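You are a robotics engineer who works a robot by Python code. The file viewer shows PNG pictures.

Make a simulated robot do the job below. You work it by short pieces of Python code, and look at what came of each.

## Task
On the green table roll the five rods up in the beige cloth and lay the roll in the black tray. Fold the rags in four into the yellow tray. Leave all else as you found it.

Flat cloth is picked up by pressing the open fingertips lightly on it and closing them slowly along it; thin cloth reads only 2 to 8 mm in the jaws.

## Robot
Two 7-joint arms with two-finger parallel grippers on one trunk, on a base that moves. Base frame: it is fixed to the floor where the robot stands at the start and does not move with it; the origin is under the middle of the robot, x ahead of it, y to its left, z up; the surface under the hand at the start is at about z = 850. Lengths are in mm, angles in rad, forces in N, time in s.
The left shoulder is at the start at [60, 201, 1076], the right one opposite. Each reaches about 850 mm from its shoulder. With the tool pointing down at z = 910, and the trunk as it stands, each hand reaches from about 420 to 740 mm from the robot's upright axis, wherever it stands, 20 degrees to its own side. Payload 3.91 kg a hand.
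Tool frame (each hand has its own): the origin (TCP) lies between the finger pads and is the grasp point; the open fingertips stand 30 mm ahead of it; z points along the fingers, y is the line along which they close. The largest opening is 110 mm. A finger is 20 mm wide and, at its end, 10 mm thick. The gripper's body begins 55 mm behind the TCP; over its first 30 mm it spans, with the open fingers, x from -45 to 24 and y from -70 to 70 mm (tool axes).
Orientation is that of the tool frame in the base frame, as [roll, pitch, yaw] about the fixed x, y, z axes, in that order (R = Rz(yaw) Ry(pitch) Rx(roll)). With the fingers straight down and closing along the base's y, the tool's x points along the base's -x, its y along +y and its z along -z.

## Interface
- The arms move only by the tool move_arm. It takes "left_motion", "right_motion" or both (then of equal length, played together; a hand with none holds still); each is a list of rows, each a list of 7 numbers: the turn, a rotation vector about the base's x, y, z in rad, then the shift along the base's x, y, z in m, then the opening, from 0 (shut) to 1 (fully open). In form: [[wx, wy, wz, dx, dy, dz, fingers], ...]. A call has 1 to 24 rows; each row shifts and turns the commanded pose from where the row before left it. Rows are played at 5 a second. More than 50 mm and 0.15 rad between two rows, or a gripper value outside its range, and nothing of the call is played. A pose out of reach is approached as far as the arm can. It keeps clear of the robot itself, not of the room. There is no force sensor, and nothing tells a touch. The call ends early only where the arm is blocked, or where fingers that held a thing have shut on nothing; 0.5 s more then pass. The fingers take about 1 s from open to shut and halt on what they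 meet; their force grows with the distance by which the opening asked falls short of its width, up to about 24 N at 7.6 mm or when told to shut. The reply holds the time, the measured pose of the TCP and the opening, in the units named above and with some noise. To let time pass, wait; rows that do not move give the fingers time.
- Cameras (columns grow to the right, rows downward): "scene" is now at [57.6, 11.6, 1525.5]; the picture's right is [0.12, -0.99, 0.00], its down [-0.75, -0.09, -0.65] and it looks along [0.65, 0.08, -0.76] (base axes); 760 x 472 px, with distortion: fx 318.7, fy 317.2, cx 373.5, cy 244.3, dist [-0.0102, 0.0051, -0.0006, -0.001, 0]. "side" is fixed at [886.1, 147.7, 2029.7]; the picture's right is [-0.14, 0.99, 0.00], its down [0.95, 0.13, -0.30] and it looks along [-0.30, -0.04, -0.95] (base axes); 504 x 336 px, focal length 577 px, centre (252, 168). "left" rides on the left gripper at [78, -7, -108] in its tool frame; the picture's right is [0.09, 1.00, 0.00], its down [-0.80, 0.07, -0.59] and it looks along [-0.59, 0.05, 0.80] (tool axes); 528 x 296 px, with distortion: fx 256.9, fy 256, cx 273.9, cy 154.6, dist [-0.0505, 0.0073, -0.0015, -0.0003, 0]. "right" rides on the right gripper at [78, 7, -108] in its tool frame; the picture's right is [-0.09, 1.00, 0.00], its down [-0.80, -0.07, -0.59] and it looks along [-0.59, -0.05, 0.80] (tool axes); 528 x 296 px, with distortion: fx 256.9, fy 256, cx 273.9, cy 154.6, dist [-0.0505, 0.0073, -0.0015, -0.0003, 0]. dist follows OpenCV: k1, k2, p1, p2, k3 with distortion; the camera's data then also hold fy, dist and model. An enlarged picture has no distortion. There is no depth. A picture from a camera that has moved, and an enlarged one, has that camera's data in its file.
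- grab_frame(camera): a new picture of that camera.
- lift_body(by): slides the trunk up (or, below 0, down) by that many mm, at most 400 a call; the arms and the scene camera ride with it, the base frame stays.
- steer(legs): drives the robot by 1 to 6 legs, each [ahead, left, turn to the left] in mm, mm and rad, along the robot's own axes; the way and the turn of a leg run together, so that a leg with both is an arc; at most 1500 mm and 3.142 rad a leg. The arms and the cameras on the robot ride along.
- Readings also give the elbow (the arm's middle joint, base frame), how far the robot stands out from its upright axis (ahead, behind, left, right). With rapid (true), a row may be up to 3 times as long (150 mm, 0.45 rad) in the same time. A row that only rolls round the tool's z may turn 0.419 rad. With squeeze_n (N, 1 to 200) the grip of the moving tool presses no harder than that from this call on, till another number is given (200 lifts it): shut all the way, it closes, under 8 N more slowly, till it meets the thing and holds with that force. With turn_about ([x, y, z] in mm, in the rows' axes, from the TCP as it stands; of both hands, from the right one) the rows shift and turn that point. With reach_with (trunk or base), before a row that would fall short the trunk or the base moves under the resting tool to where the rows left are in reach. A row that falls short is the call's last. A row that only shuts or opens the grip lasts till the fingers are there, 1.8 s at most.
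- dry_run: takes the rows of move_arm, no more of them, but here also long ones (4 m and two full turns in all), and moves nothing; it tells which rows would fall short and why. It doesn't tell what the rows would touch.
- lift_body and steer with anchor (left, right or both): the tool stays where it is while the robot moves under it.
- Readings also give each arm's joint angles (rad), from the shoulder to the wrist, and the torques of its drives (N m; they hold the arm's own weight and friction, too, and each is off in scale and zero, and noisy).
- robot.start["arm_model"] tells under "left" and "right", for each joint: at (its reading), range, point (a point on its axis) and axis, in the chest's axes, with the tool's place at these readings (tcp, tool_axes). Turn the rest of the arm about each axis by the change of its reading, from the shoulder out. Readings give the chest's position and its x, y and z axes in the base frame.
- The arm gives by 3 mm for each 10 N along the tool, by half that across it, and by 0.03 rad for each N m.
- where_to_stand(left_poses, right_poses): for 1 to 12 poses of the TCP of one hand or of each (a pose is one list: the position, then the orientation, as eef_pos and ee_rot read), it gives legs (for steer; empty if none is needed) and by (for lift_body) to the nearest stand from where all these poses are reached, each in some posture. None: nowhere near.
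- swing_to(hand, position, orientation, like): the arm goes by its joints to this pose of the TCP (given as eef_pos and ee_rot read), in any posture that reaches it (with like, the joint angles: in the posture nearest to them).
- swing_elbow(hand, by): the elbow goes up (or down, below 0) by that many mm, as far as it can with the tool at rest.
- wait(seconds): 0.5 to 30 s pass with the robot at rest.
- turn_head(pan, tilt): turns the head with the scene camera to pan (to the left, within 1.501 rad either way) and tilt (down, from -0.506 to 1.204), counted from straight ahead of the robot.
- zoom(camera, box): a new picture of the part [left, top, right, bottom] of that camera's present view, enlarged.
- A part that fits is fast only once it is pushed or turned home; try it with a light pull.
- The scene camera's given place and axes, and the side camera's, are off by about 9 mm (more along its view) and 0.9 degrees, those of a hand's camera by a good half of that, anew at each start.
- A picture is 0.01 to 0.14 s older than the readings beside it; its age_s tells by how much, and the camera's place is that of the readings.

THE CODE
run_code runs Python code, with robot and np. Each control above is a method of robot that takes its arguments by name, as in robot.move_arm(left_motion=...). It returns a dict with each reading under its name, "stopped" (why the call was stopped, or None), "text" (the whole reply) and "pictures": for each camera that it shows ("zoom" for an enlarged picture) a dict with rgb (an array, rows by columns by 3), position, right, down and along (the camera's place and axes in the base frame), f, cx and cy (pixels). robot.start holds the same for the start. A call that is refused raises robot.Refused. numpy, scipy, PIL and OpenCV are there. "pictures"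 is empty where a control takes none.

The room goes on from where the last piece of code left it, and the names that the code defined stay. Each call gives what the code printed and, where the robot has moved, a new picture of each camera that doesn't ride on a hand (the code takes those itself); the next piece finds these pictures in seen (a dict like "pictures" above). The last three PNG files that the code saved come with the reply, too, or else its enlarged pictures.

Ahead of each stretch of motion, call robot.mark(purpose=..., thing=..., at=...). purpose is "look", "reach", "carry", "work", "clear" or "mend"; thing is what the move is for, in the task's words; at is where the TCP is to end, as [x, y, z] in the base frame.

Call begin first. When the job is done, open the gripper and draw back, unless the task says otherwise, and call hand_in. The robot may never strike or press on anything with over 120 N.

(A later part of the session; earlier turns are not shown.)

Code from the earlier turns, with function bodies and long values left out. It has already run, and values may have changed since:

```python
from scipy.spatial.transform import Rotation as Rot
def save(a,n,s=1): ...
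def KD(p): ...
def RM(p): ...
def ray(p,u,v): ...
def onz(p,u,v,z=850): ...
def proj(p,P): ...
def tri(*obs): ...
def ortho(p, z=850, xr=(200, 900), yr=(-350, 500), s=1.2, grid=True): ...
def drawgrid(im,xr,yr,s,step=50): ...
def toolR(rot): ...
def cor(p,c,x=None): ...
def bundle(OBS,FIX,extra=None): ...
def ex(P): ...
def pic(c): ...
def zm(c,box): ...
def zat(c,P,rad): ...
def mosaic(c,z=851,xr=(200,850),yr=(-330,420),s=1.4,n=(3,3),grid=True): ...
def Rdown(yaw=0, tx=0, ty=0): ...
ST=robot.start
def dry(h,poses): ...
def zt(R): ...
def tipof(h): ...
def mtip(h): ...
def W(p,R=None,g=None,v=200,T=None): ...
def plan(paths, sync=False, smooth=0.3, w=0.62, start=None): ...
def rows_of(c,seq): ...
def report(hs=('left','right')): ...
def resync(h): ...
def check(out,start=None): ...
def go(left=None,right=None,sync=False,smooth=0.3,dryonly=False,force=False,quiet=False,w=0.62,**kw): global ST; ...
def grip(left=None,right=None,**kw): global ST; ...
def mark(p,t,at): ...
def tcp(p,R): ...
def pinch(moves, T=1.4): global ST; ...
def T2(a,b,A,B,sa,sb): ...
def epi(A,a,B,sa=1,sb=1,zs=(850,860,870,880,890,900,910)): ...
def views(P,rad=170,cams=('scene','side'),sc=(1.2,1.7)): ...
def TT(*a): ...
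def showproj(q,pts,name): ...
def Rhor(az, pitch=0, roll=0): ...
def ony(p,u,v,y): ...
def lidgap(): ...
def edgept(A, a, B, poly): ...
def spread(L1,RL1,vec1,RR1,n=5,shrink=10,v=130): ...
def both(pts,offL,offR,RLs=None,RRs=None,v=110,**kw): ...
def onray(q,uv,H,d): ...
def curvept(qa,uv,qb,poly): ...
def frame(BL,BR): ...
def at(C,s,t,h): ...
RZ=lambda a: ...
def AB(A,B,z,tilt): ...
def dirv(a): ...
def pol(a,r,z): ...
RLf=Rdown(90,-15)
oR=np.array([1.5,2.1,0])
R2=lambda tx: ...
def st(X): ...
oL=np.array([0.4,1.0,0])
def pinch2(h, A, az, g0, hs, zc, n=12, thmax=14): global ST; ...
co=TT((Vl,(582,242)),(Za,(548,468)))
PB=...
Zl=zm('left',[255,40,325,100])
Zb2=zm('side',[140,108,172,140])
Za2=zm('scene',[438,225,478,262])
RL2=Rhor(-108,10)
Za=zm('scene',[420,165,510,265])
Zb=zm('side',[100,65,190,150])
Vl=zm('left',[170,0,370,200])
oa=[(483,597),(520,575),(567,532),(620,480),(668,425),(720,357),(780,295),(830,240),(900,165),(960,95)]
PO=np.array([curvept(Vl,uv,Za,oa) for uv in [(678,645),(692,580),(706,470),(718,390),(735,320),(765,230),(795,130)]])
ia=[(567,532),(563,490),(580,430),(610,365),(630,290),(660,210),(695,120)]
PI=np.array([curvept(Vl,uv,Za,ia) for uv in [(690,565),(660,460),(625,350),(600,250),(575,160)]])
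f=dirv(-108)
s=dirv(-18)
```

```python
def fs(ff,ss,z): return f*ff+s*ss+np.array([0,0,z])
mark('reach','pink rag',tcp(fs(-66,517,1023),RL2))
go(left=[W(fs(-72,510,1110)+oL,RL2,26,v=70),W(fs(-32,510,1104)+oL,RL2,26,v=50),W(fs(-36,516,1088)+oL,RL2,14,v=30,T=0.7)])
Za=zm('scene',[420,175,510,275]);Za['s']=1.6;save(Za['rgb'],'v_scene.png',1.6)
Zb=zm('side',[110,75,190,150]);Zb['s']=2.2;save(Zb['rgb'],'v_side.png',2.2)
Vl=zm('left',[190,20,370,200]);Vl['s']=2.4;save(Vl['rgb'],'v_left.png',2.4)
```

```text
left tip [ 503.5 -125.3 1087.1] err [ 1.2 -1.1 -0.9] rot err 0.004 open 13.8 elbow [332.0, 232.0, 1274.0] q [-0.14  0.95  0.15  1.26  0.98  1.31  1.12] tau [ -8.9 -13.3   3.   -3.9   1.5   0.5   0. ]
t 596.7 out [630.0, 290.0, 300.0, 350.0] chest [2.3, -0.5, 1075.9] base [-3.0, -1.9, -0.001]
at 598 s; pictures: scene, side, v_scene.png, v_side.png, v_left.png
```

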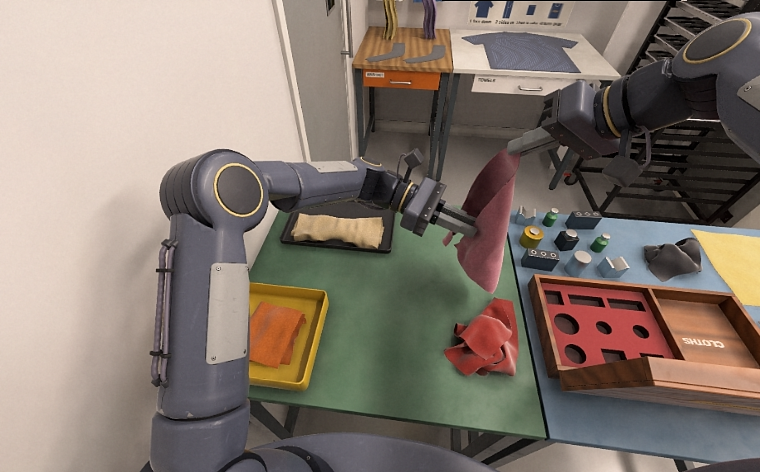

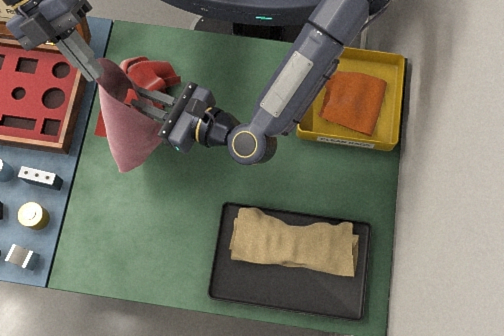

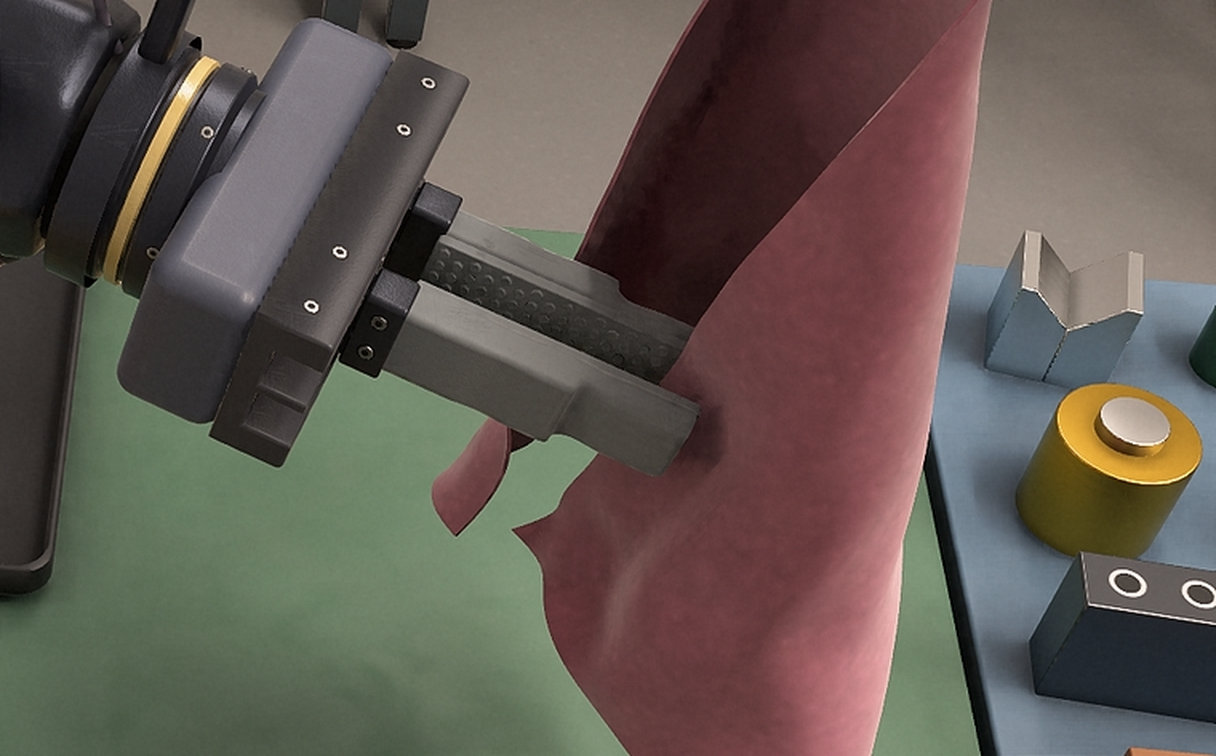

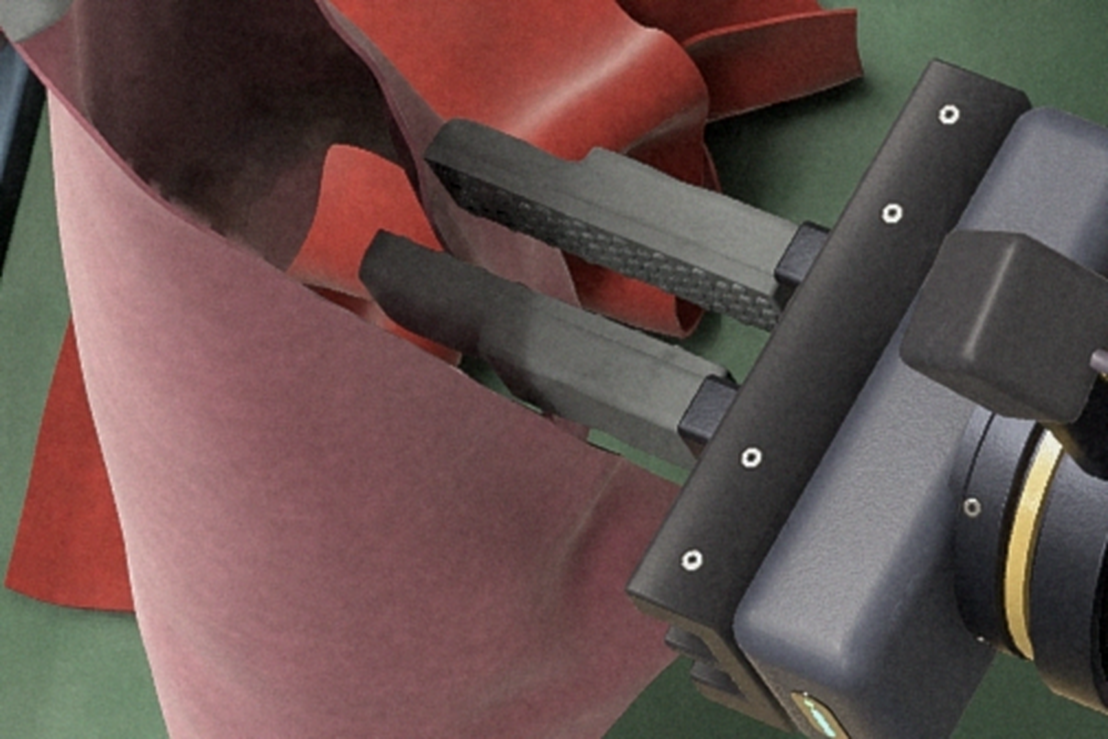

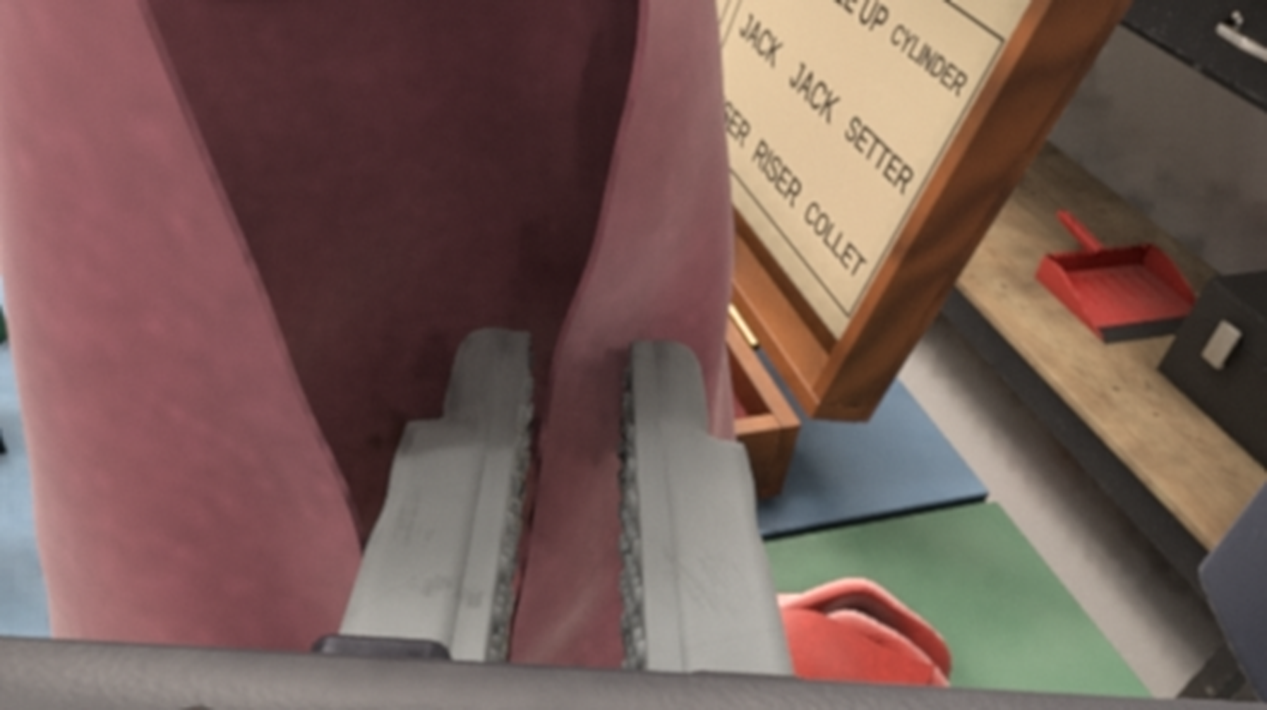

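```python
def ons(q,uv,sv):
    o=q['position'];d=onz(q,uv[0]/q['s'],uv[1]/q['s'],1000)-o;t=(sv-o@s)/(d@s);p=o+t*d;return np.array([p@f,p@s,p[2]]).round(1)
for uv,sv in [((512,530),524),((560,500),523),((600,455),522),((662,383),521),((543,580),515)]: print(ons(Za,uv,sv))
go(left=[W(fs(-36,516.5,1060)+oL,RL2,14,v=45),W(fs(-48,517,1025)+oL,RL2,14,v=45)])
Za=zm('scene',[420,205,490,275]);Za['s']=1.6;save(Za['rgb'],'v_scene.png',1.6)
Vl=zm('left',[210,40,350,180]);Vl['s']=2.4;save(Vl['rgb'],'v_left.png',2.4)
```

```text
[ -73.2  524.  1018.4]
[ -63.1  523.  1036.6]
[ -56.5  522.  1058.3]
[ -47.3  521.  1089.8]
[ -60.9  515.  1013. ]
left tip [ 507.8 -114.1 1024.1] err [ 0.9 -1.  -0.9] rot err 0.002 open 13.8 elbow [352.0, 232.0, 1243.0] q [-0.1   1.05  0.12  1.26  0.98  1.31  0.99] tau [ -8.9 -13.4   3.   -3.4   1.4   0.6  -0. ]
t 600.0 out [640.0, 290.0, 300.0, 350.0] chest [2.4, -0.4, 1076.4] base [-3.0, -1.9, -0.001]
at 601 s; pictures: scene, side, v_scene.png, v_left.png
```

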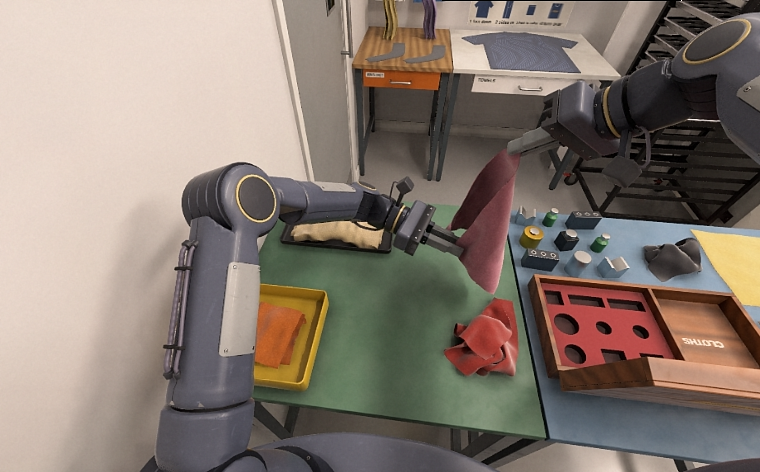

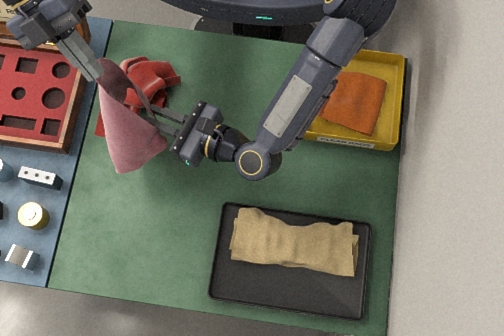

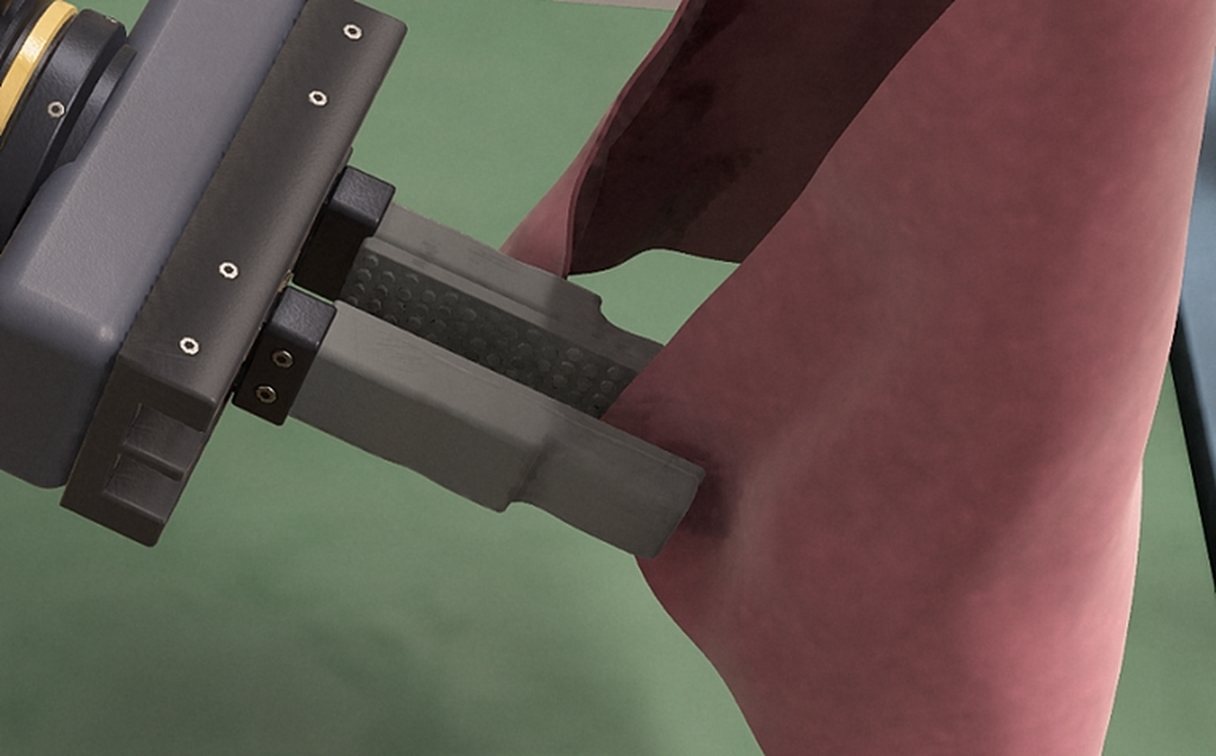

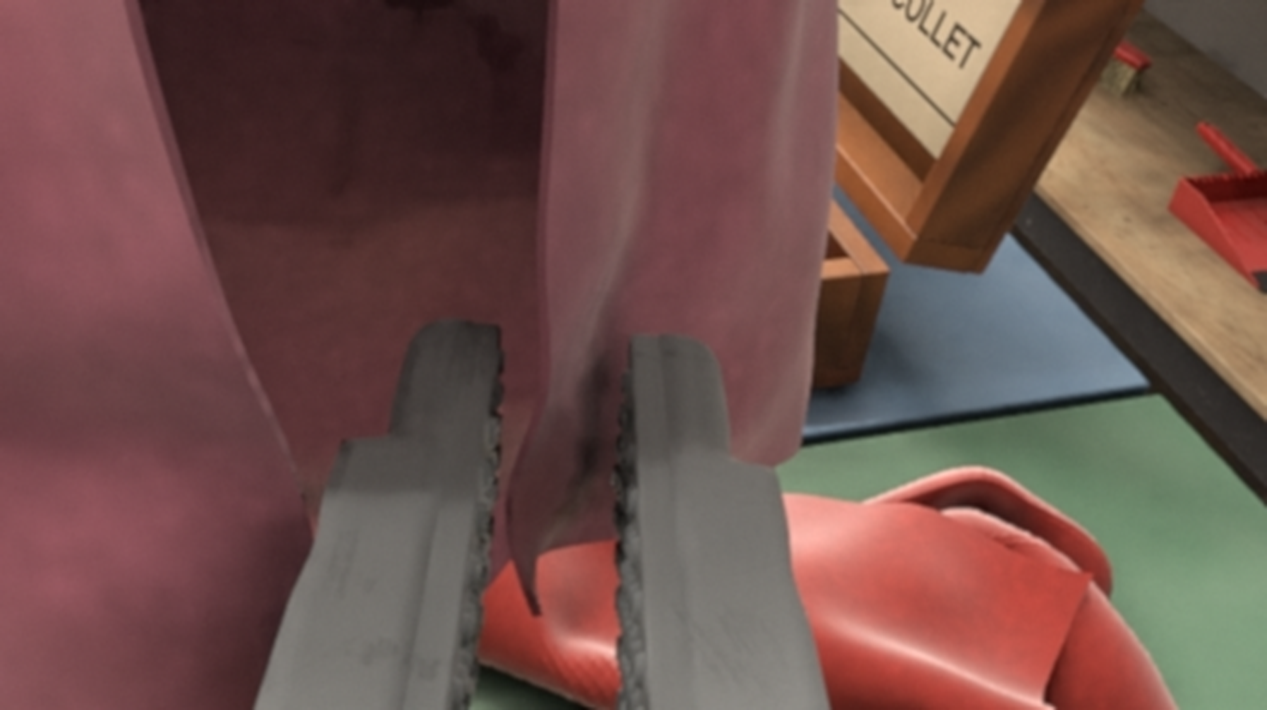

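```python
grip(left=0)
if 1.0<ST['left_opening']<3:
    Lp,Rp=spread([556,108,1140],RLf,[0,-230,0],Rdown(-90,3),n=6,shrink=14)
    mark('work','pink rag',tcp(np.array([556,108,1140.]),RLf))
    go(left=Lp,right=Rp,sync=True)
    robot.wait(seconds=1.0)
    Va,Vb=views([556,-5,1020],200,sc=(1.3,1.8))
```

```text
open 2.1 1.8 None
left tip [ 556.1  106.9 1138.1] err [ 0.1 -1.1 -1.9] rot err 0.006 open 1.8 elbow [243.0, 208.0, 1361.0] q [-0.46  0.65 -0.4   0.99  0.15  1.55  1.71] tau [ -8.1 -10.7   0.7  -5.1   0.3  -0.2   0.1]
right tip [ 555.4 -124.7 1140.2] err [-0.6 -2.7  0.2] rot err 0.008 open 1.8 elbow [241.0, -165.0, 1359.0] q [-0.63  0.72 -0.66  0.94  0.12  1.62  1.67] tau [ -6.6 -12.8   0.4  -6.2   0.1  -0.1  -0. ]
t 605.6 out [610.0, 290.0, 300.0, 300.0] chest [2.6, 0.1, 1076.0] base [-3.0, -1.9, -0.001]
at 607 s; pictures: scene, side, v_scene.png, v_side.png
```

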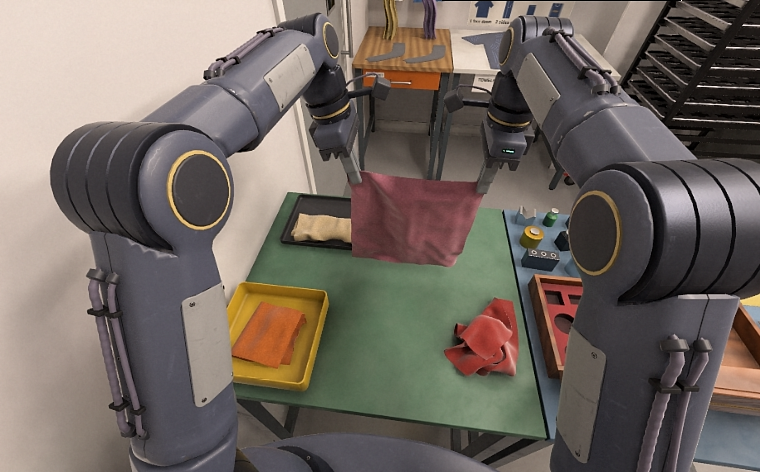

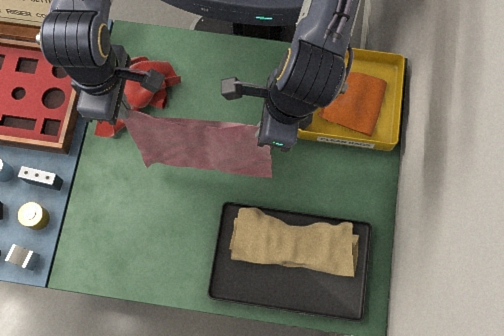

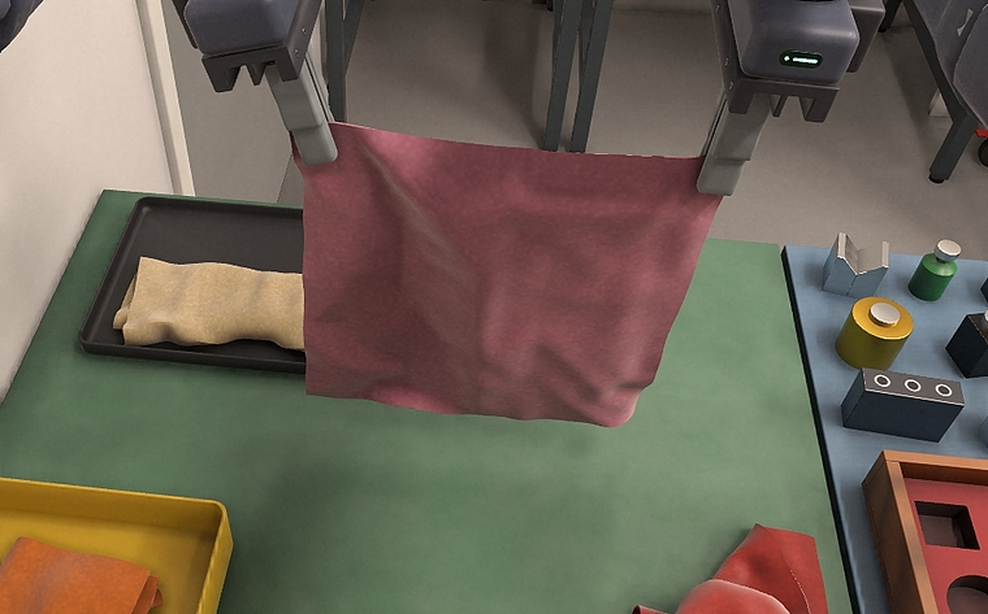

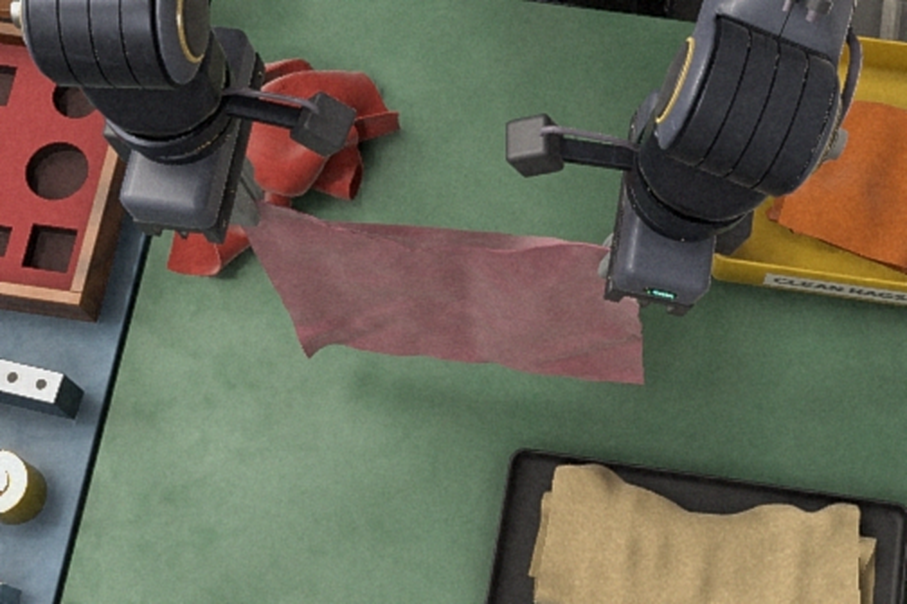

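```python
BL=TT((Va,(307,394)),(Vb,(643,382)));BR=TT((Va,(656,380)),(Vb,(308,357)))
for uv in [(400,406),(500,417),(612,426)]: curvept(Va,uv,Vb,[(643,382),(520,370),(480,362),(400,355),(335,345),(308,357)])
Za=zat('scene',[556,110,1135],35);Za['s']=1.2;save(Za['rgb'],'v_a.png',1.2)
Zb=zat('scene',[556,-122,1135],35);Zb['s']=1.2;save(Zb['rgb'],'v_b.png',1.2)
```

```text
[558.4 131.2 901.8] [0. 0.]
[ 584.1 -126.8  926.4] [7.9 7.9]
(400, 406) [560.5  57.1 895.8] 1.6 [545. 372.]
(500, 417) [561.  -20.6 893.6] 0.0 [447. 359.]
(612, 426) [ 563.1 -106.5  893.5] 0.7 [337. 345.]
at 607 s; pictures: v_a.png, v_b.png
```

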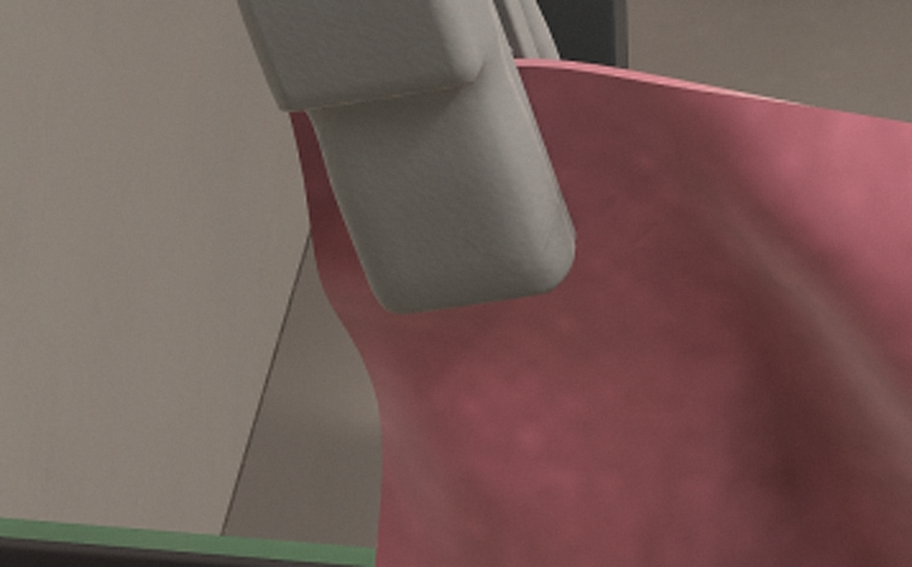

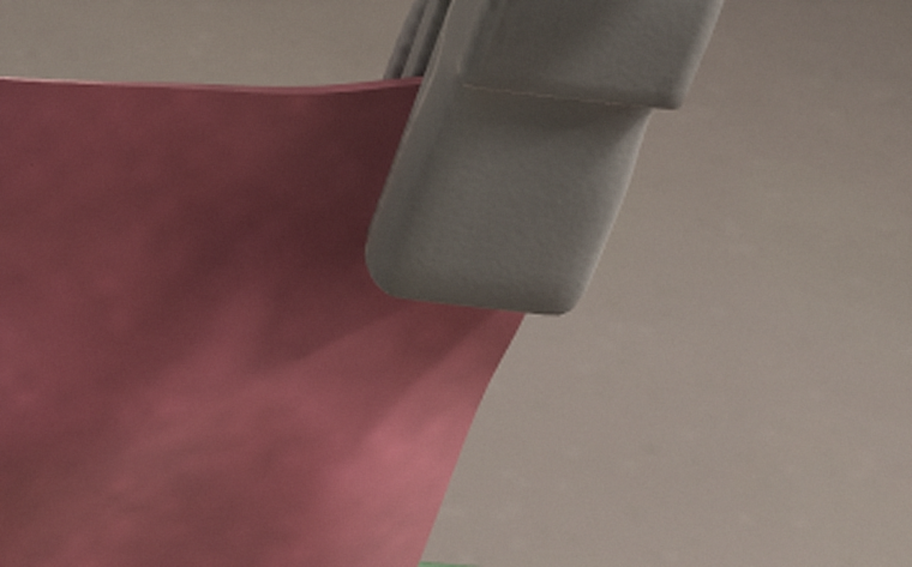

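```python
for uv in [(358,198),(398,132),(362,175)]: print(onz(Vb,uv[0]/1.8,uv[1]/1.8,858).round(0))
z0=1092
offL=np.array([0,120,1.5])+oL;offR=np.array([0,-112,0])+oR
mark('work','pink rag',tcp(np.array([434,120,962.]),RLf))
both([(592,z0+26),(583,z0+6),(546,z0-20),(460,z0-105),(434,962)],offL,offR)
Va,Vb=views([510,0,880],190,sc=(1.3,1.8))
```

```text
[ 426. -123.  858.]
[ 363. -101.  858.]
[ 406. -123.  858.]
left tip [434.2 119.7 962.4] err [-0.2 -1.3 -1.1] rot err 0.008 open 1.8 elbow [193.0, 239.0, 1384.0] q [-0.48  0.46 -0.41  1.86  0.12  0.86  1.61] tau [-5.9 -7.   0.9 -4.3  0.4  0.1  0.1]
right tip [ 434.6 -113.1  962.2] err [-0.9 -3.2  0.2] rot err 0.008 open 1.8 elbow [188.0, -168.0, 1387.0] q [-0.82  0.59 -0.7   1.82  0.09  0.91  1.72] tau [-5.7 -9.   0.7 -5.2  0.1  0.   0. ]
t 609.8 out [490.0, 290.0, 300.0, 300.0] chest [1.9, 0.2, 1075.7] base [-3.0, -1.9, -0.001]
at 610 s; pictures: scene, side, v_scene.png, v_side.png
```

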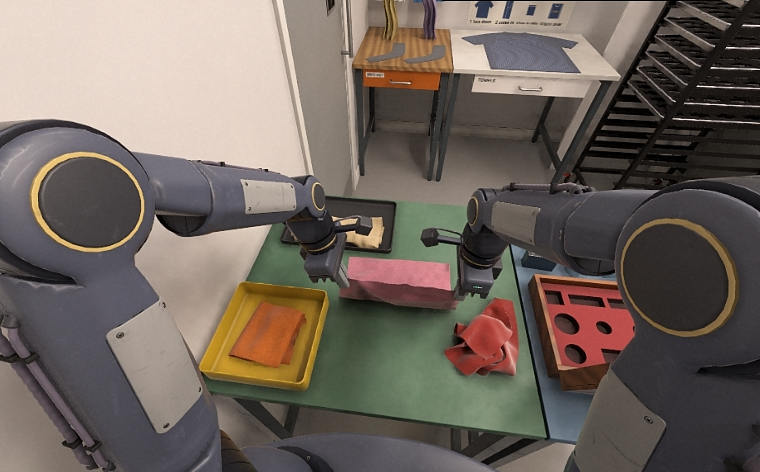

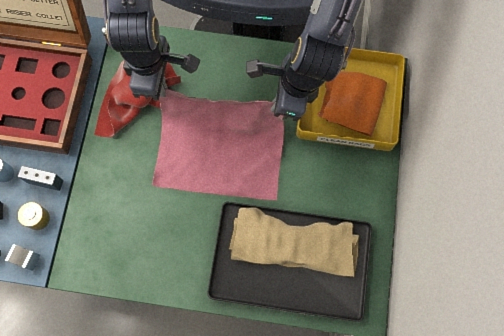

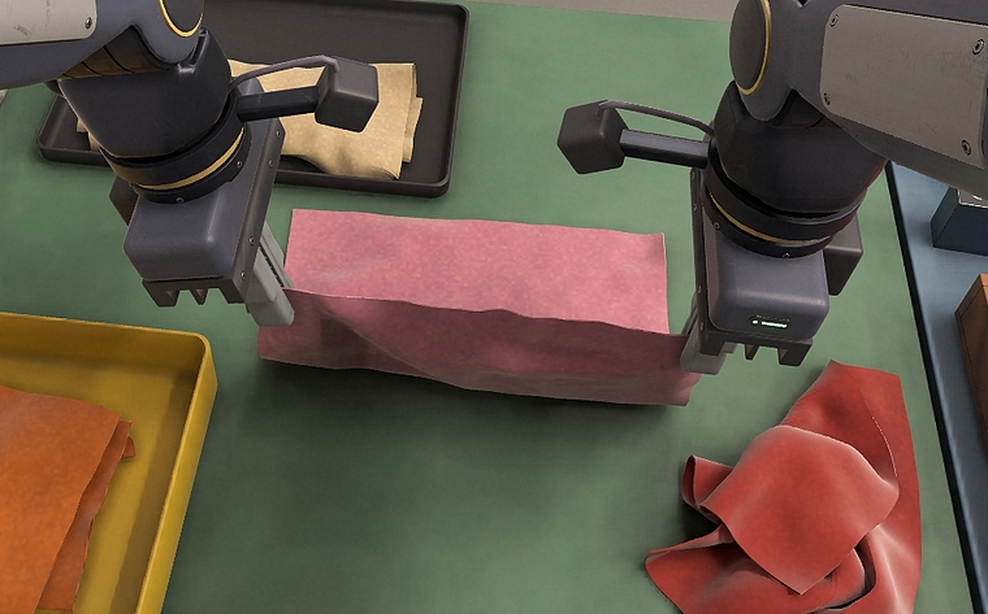

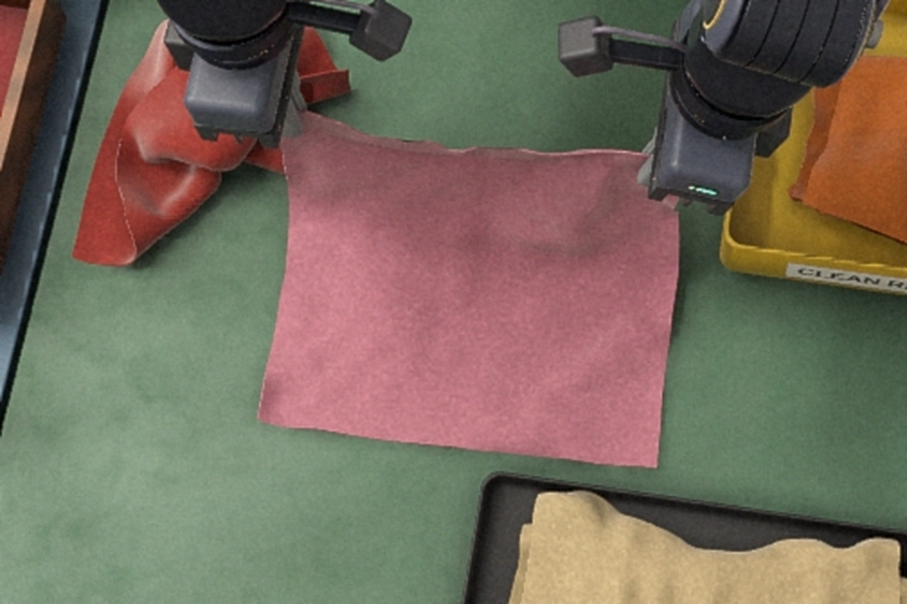

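```python
BL=TT((Va,(292,209)),(Vb,(657,466)));BR=TT((Va,(664,233)),(Vb,(258,419)))
BLs=onz(Va,292/1.3,209/1.3,853);BRs=onz(Va,664/1.3,233/1.3,858);print(BLs,BRs,onz(Vb,657/1.8,466/1.8,853),onz(Vb,258/1.8,419/1.8,858))
Zc=zat('scene',[590,-115,855],35);Zc['s']=1.2;save(Zc['rgb'],'v_a.png',1.2)
print(onz(Va,620/1.3,233/1.3,853),onz(Va,667/1.3,300/1.3,853),onz(Va,287/1.3,260/1.3,853))
```

```text
[592.8 148.4 855.9] [0.3 0.3]
[ 602.3 -115.5  858.2] [0.2 0.2]
[595.059 149.373 853.   ] [ 602.471 -115.331  858.   ] [592.208 148.104 853.   ] [ 602.264 -115.836  858.   ]
[602.612 -85.402 853.   ] [ 548.77  -116.818  853.   ] [549.544 144.581 853.   ]
at 610 s; pictures: v_a.png
```

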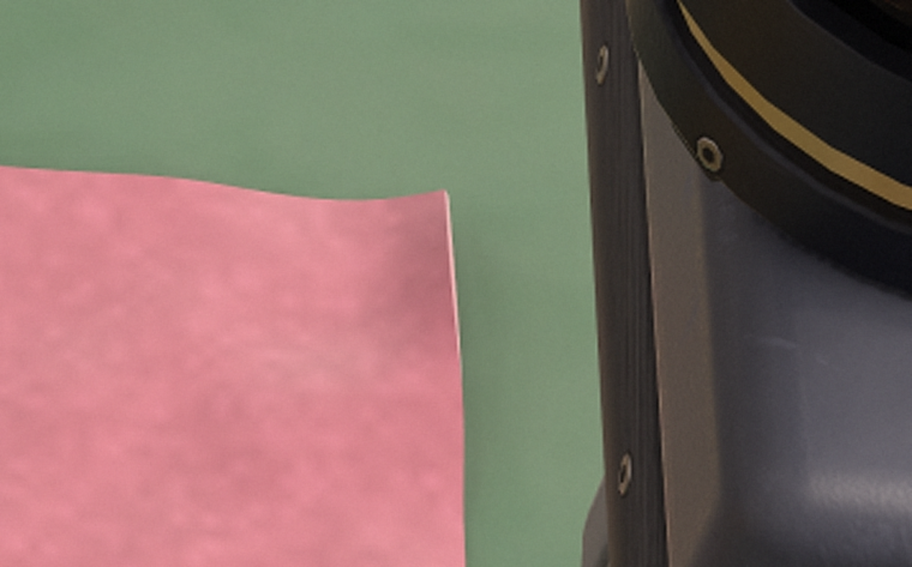

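```python
BL=np.array([593.5,148.5,850]);BR=np.array([603,-116.5,850])
n_,t_,ang=frame(BL,BR);print(ang)
Lp=[];Rp=[]
for (s_,h_),ty,k in zip([(-112,104),(-62,74),(-30,38),(-18,14)],[3,8,14,18],[0.4,0.8,1,1]):
    Lp.append(W(at(BL,s_,-15-(1-k)*6,h_+2)+oL,RZ(ang)*Rot.from_euler('y',ty,degrees=True)*RLf,v=90 if h_>20 else 50))
    Rp.append(W(at(BR,s_,10.5,h_)+oR,RZ(ang)*Rot.from_euler('y',ty,degrees=True)*Rdown(-90,3),v=90 if h_>20 else 50))
mark('work','pink rag',tcp(Lp[-1]['p'],Lp[-1]['R']))
go(left=Lp,right=Rp,sync=True)
Va,Vb=views([535,15,860],170,sc=(1.3,1.8))
```

```text
2.0531204182454723
left tip [576.9 132.9 864.6] err [ 0.4 -1.  -1.4] rot err 0.005 open 1.8 elbow [363.0, 203.0, 1226.0] q [-0.16  1.14 -0.35  0.93  0.24  1.39  1.58] tau [ -9.2 -14.3   0.5  -4.5   0.4   0.5   0.1]
right tip [ 584.6 -106.9  864.2] err [-1.5 -2.4  0.2] rot err 0.003 open 1.8 elbow [366.0, -139.0, 1206.0] q [-0.32  1.27 -0.52  0.79  0.23  1.5   1.6 ] tau [ -8.4 -19.    0.2  -5.2   0.    0.2  -0. ]
t 613.6 out [710.0, 290.0, 290.0, 290.0] chest [3.3, 0.2, 1075.8] base [-3.0, -1.9, -0.001]
at 614 s; pictures: scene, side, v_scene.png, v_side.png
```

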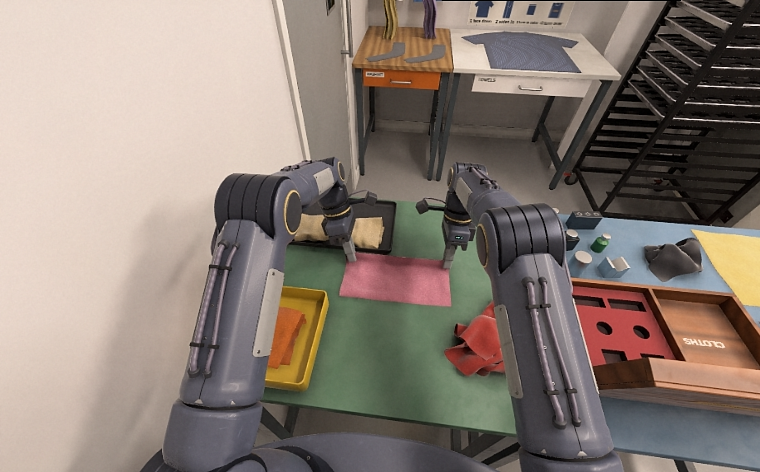

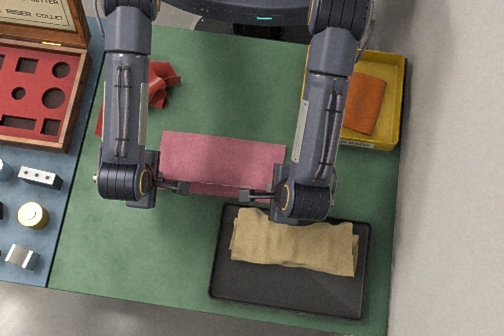

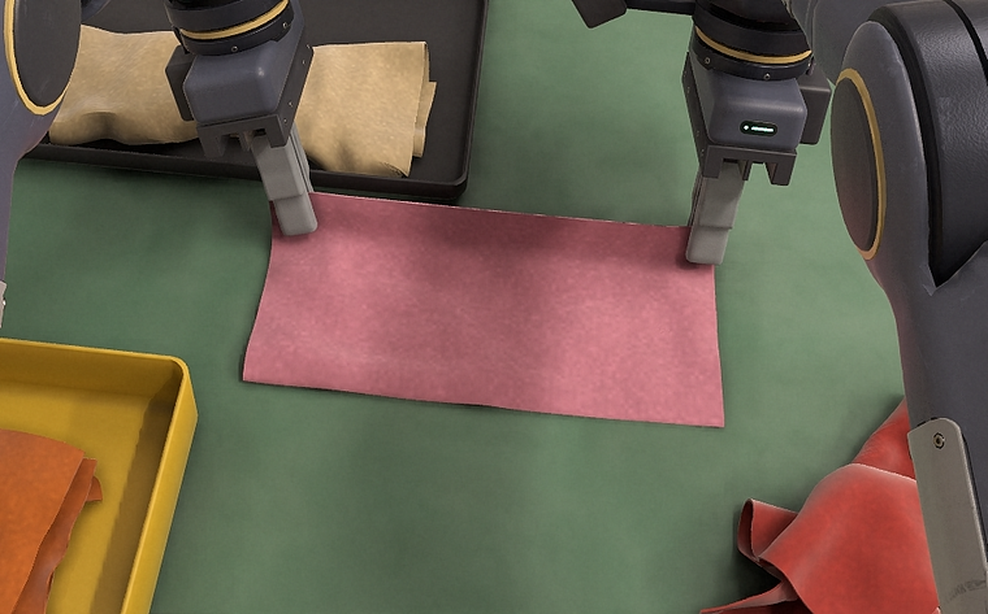

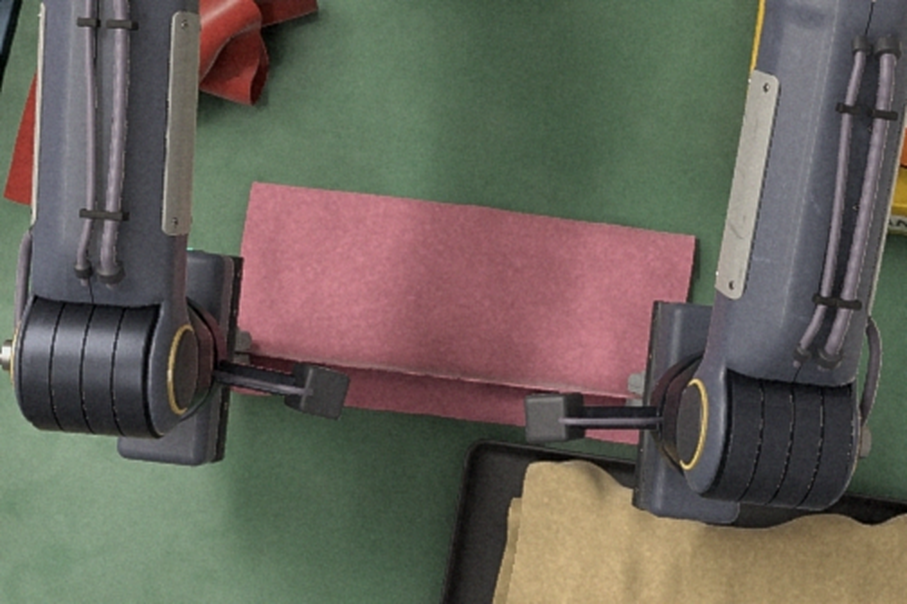

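```python
CL=TT((Va,(243,380)),(Vb,(697,236)));CR=TT((Va,(724,426)),(Vb,(253,182)))
pL=tipof('left');pR=tipof('right')
mark('clear','pink rag',tcp(np.array([530,140,935.]),Rdown(2)))
go(left=[W(pL,None,16,T=0.6),W(pL+[12,2,14],RZ(ang)*Rot.from_euler('y',12,degrees=True)*RLf,16,v=50),W(pL+[14,4,55],Rdown(80,-10,4),22,v=110),W([532,140,935],Rdown(2),45,v=140)],
   right=[W(pR,None,16,T=0.6),W(pR+[12,-2,14],RZ(ang)*Rot.from_euler('y',12,degrees=True)*Rdown(-90,3),16,v=50),W(pR+[14,-6,60],Rdown(-90,3,4),22,v=110),W([610,-320,1020],Rdown(-60),30,v=160)])
Va,Vb=views([535,15,860],160,sc=(1.3,1.8))
Vl=pic('left');Vl['s']=2;save(Vl['rgb'],'v_left.png',2)
```

```text
[470.5 150.6 855.2] [0.5 0.5]
[ 476.6 -117.6  853. ] [0.9 0.9]
left tip [531.9 138.2 933.9] err [-0.1 -1.8 -1.1] rot err 0.006 open 44.6 elbow [278.0, 225.0, 1333.0] q [-0.3   0.74 -0.16  1.47 -0.27  1.02  0.36] tau [ -7.8 -11.1   1.3  -4.3   0.    0.    0. ]
right tip [ 608.7 -322.8 1020.8] err [-1.3 -2.8  0.8] rot err 0.003 open 30.6 elbow [305.0, -251.0, 1303.0] q [-0.13  0.82 -0.52  0.88  0.03  1.42  0.81] tau [ -8.  -15.8   0.7  -6.4   0.   -0.    0. ]
t 619.7 out [670.0, 290.0, 290.0, 370.0] chest [2.8, -0.3, 1075.7] base [-3.0, -1.9, -0.001]
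at 620 s; pictures: scene, side, v_scene.png, v_side.png, v_left.png
```

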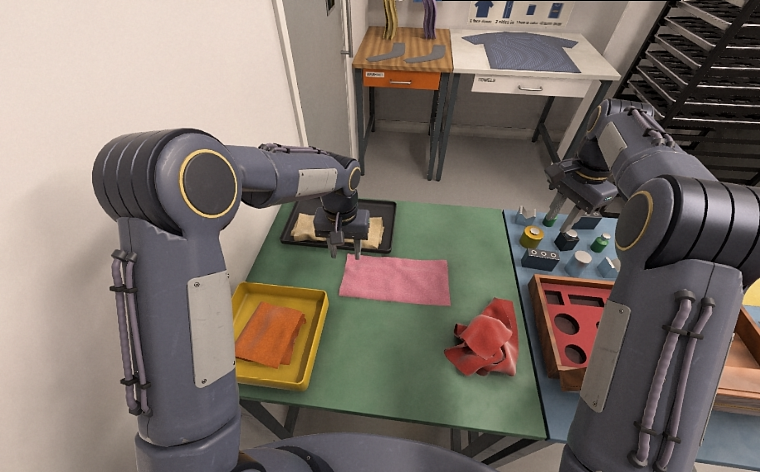

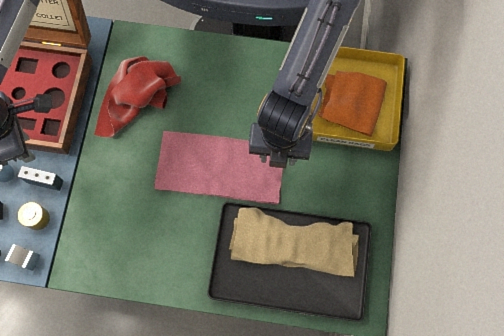

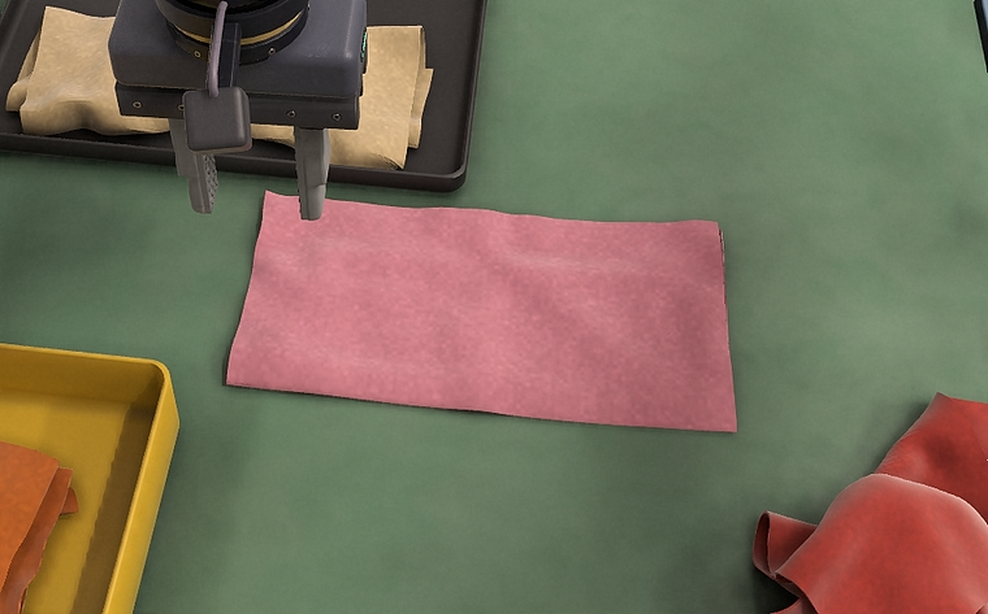

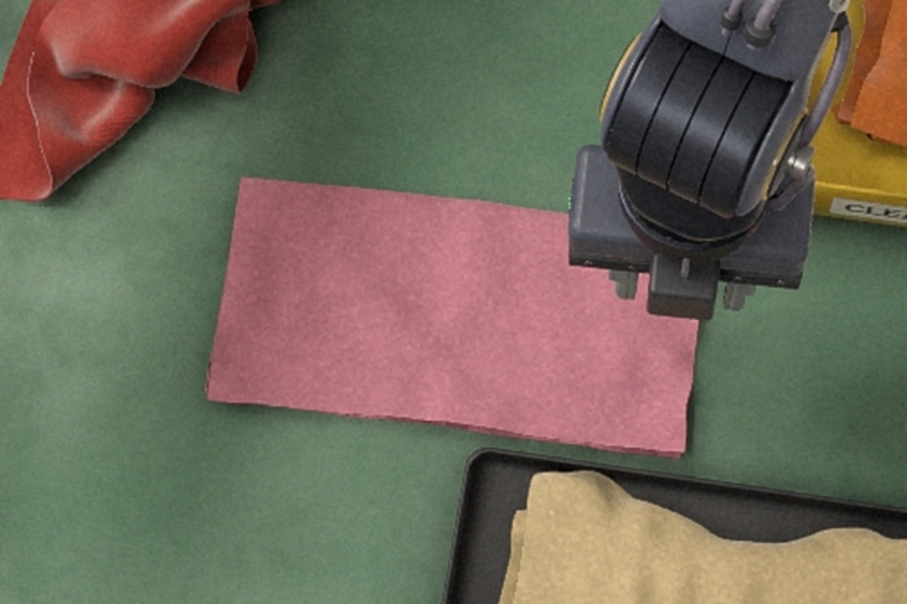

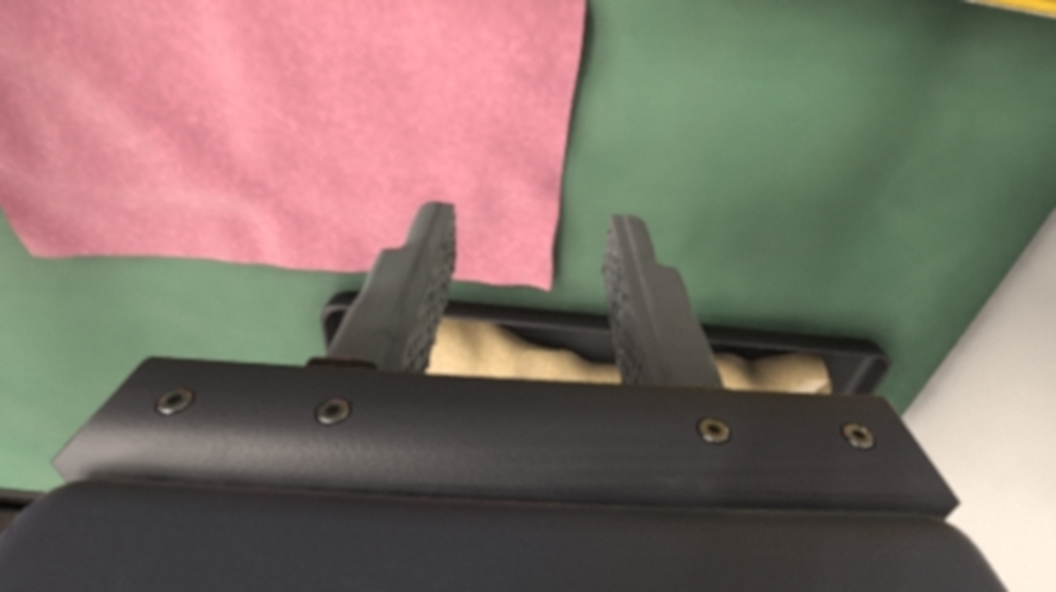

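```python
Z1=zat('scene',[535,150,855],60);Z1['s']=1.5;save(Z1['rgb'],'v_a.png',1.5)
Z2=zat('scene',[540,-117,855],60);Z2['s']=1.5;save(Z2['rgb'],'v_b.png',1.5)
Z3=zm('left',[230,0,340,150]);Z3['s']=2.2;save(Z3['rgb'],'v_c.png',2.2)
FL=TT((Va,(267,191)),(Vb,(686,451)),(Vl,(551,289)));FR=TT((Va,(718,222)),(Vb,(208,399)))
CL=TT((Va,(226,383)),(Vb,(692,236))) if 0 else onz(Va,226/1.3,383/1.3,855);CR=TT((Va,(736,431)),(Vb,(242,178)))
print(CL)
for uv in [(585,20),(576,80),(566,140),(558,200),(553,260)]: print(onz(Vl,uv[0]/2,uv[1]/2,857).round(1))
for uv in [(230,350),(242,310),(251,275),(259,235)]: print(onz(Va,uv[0]/1.3,uv[1]/1.3,857).round(1))
```

```text
[599.1 152.9 860.5] [0.7 1.3 1.1]
[ 610.1 -108.   859.9] [0.4 0.4]
[ 478.3 -116.3  852.7] [0.9 0.9]
[471.891 151.28  855.   ]
[480.3 150.  857. ]
[501.6 149.8 857. ]
[525.5 149.2 857. ]
[552.7 149.5 857. ]
[583.9 151.2 857. ]
[491.2 152.9 857. ]
[517.6 151.5 857. ]
[541.6 151.2 857. ]
[570. 152. 857.]
at 620 s; pictures: v_a.png, v_b.png, v_c.png
```

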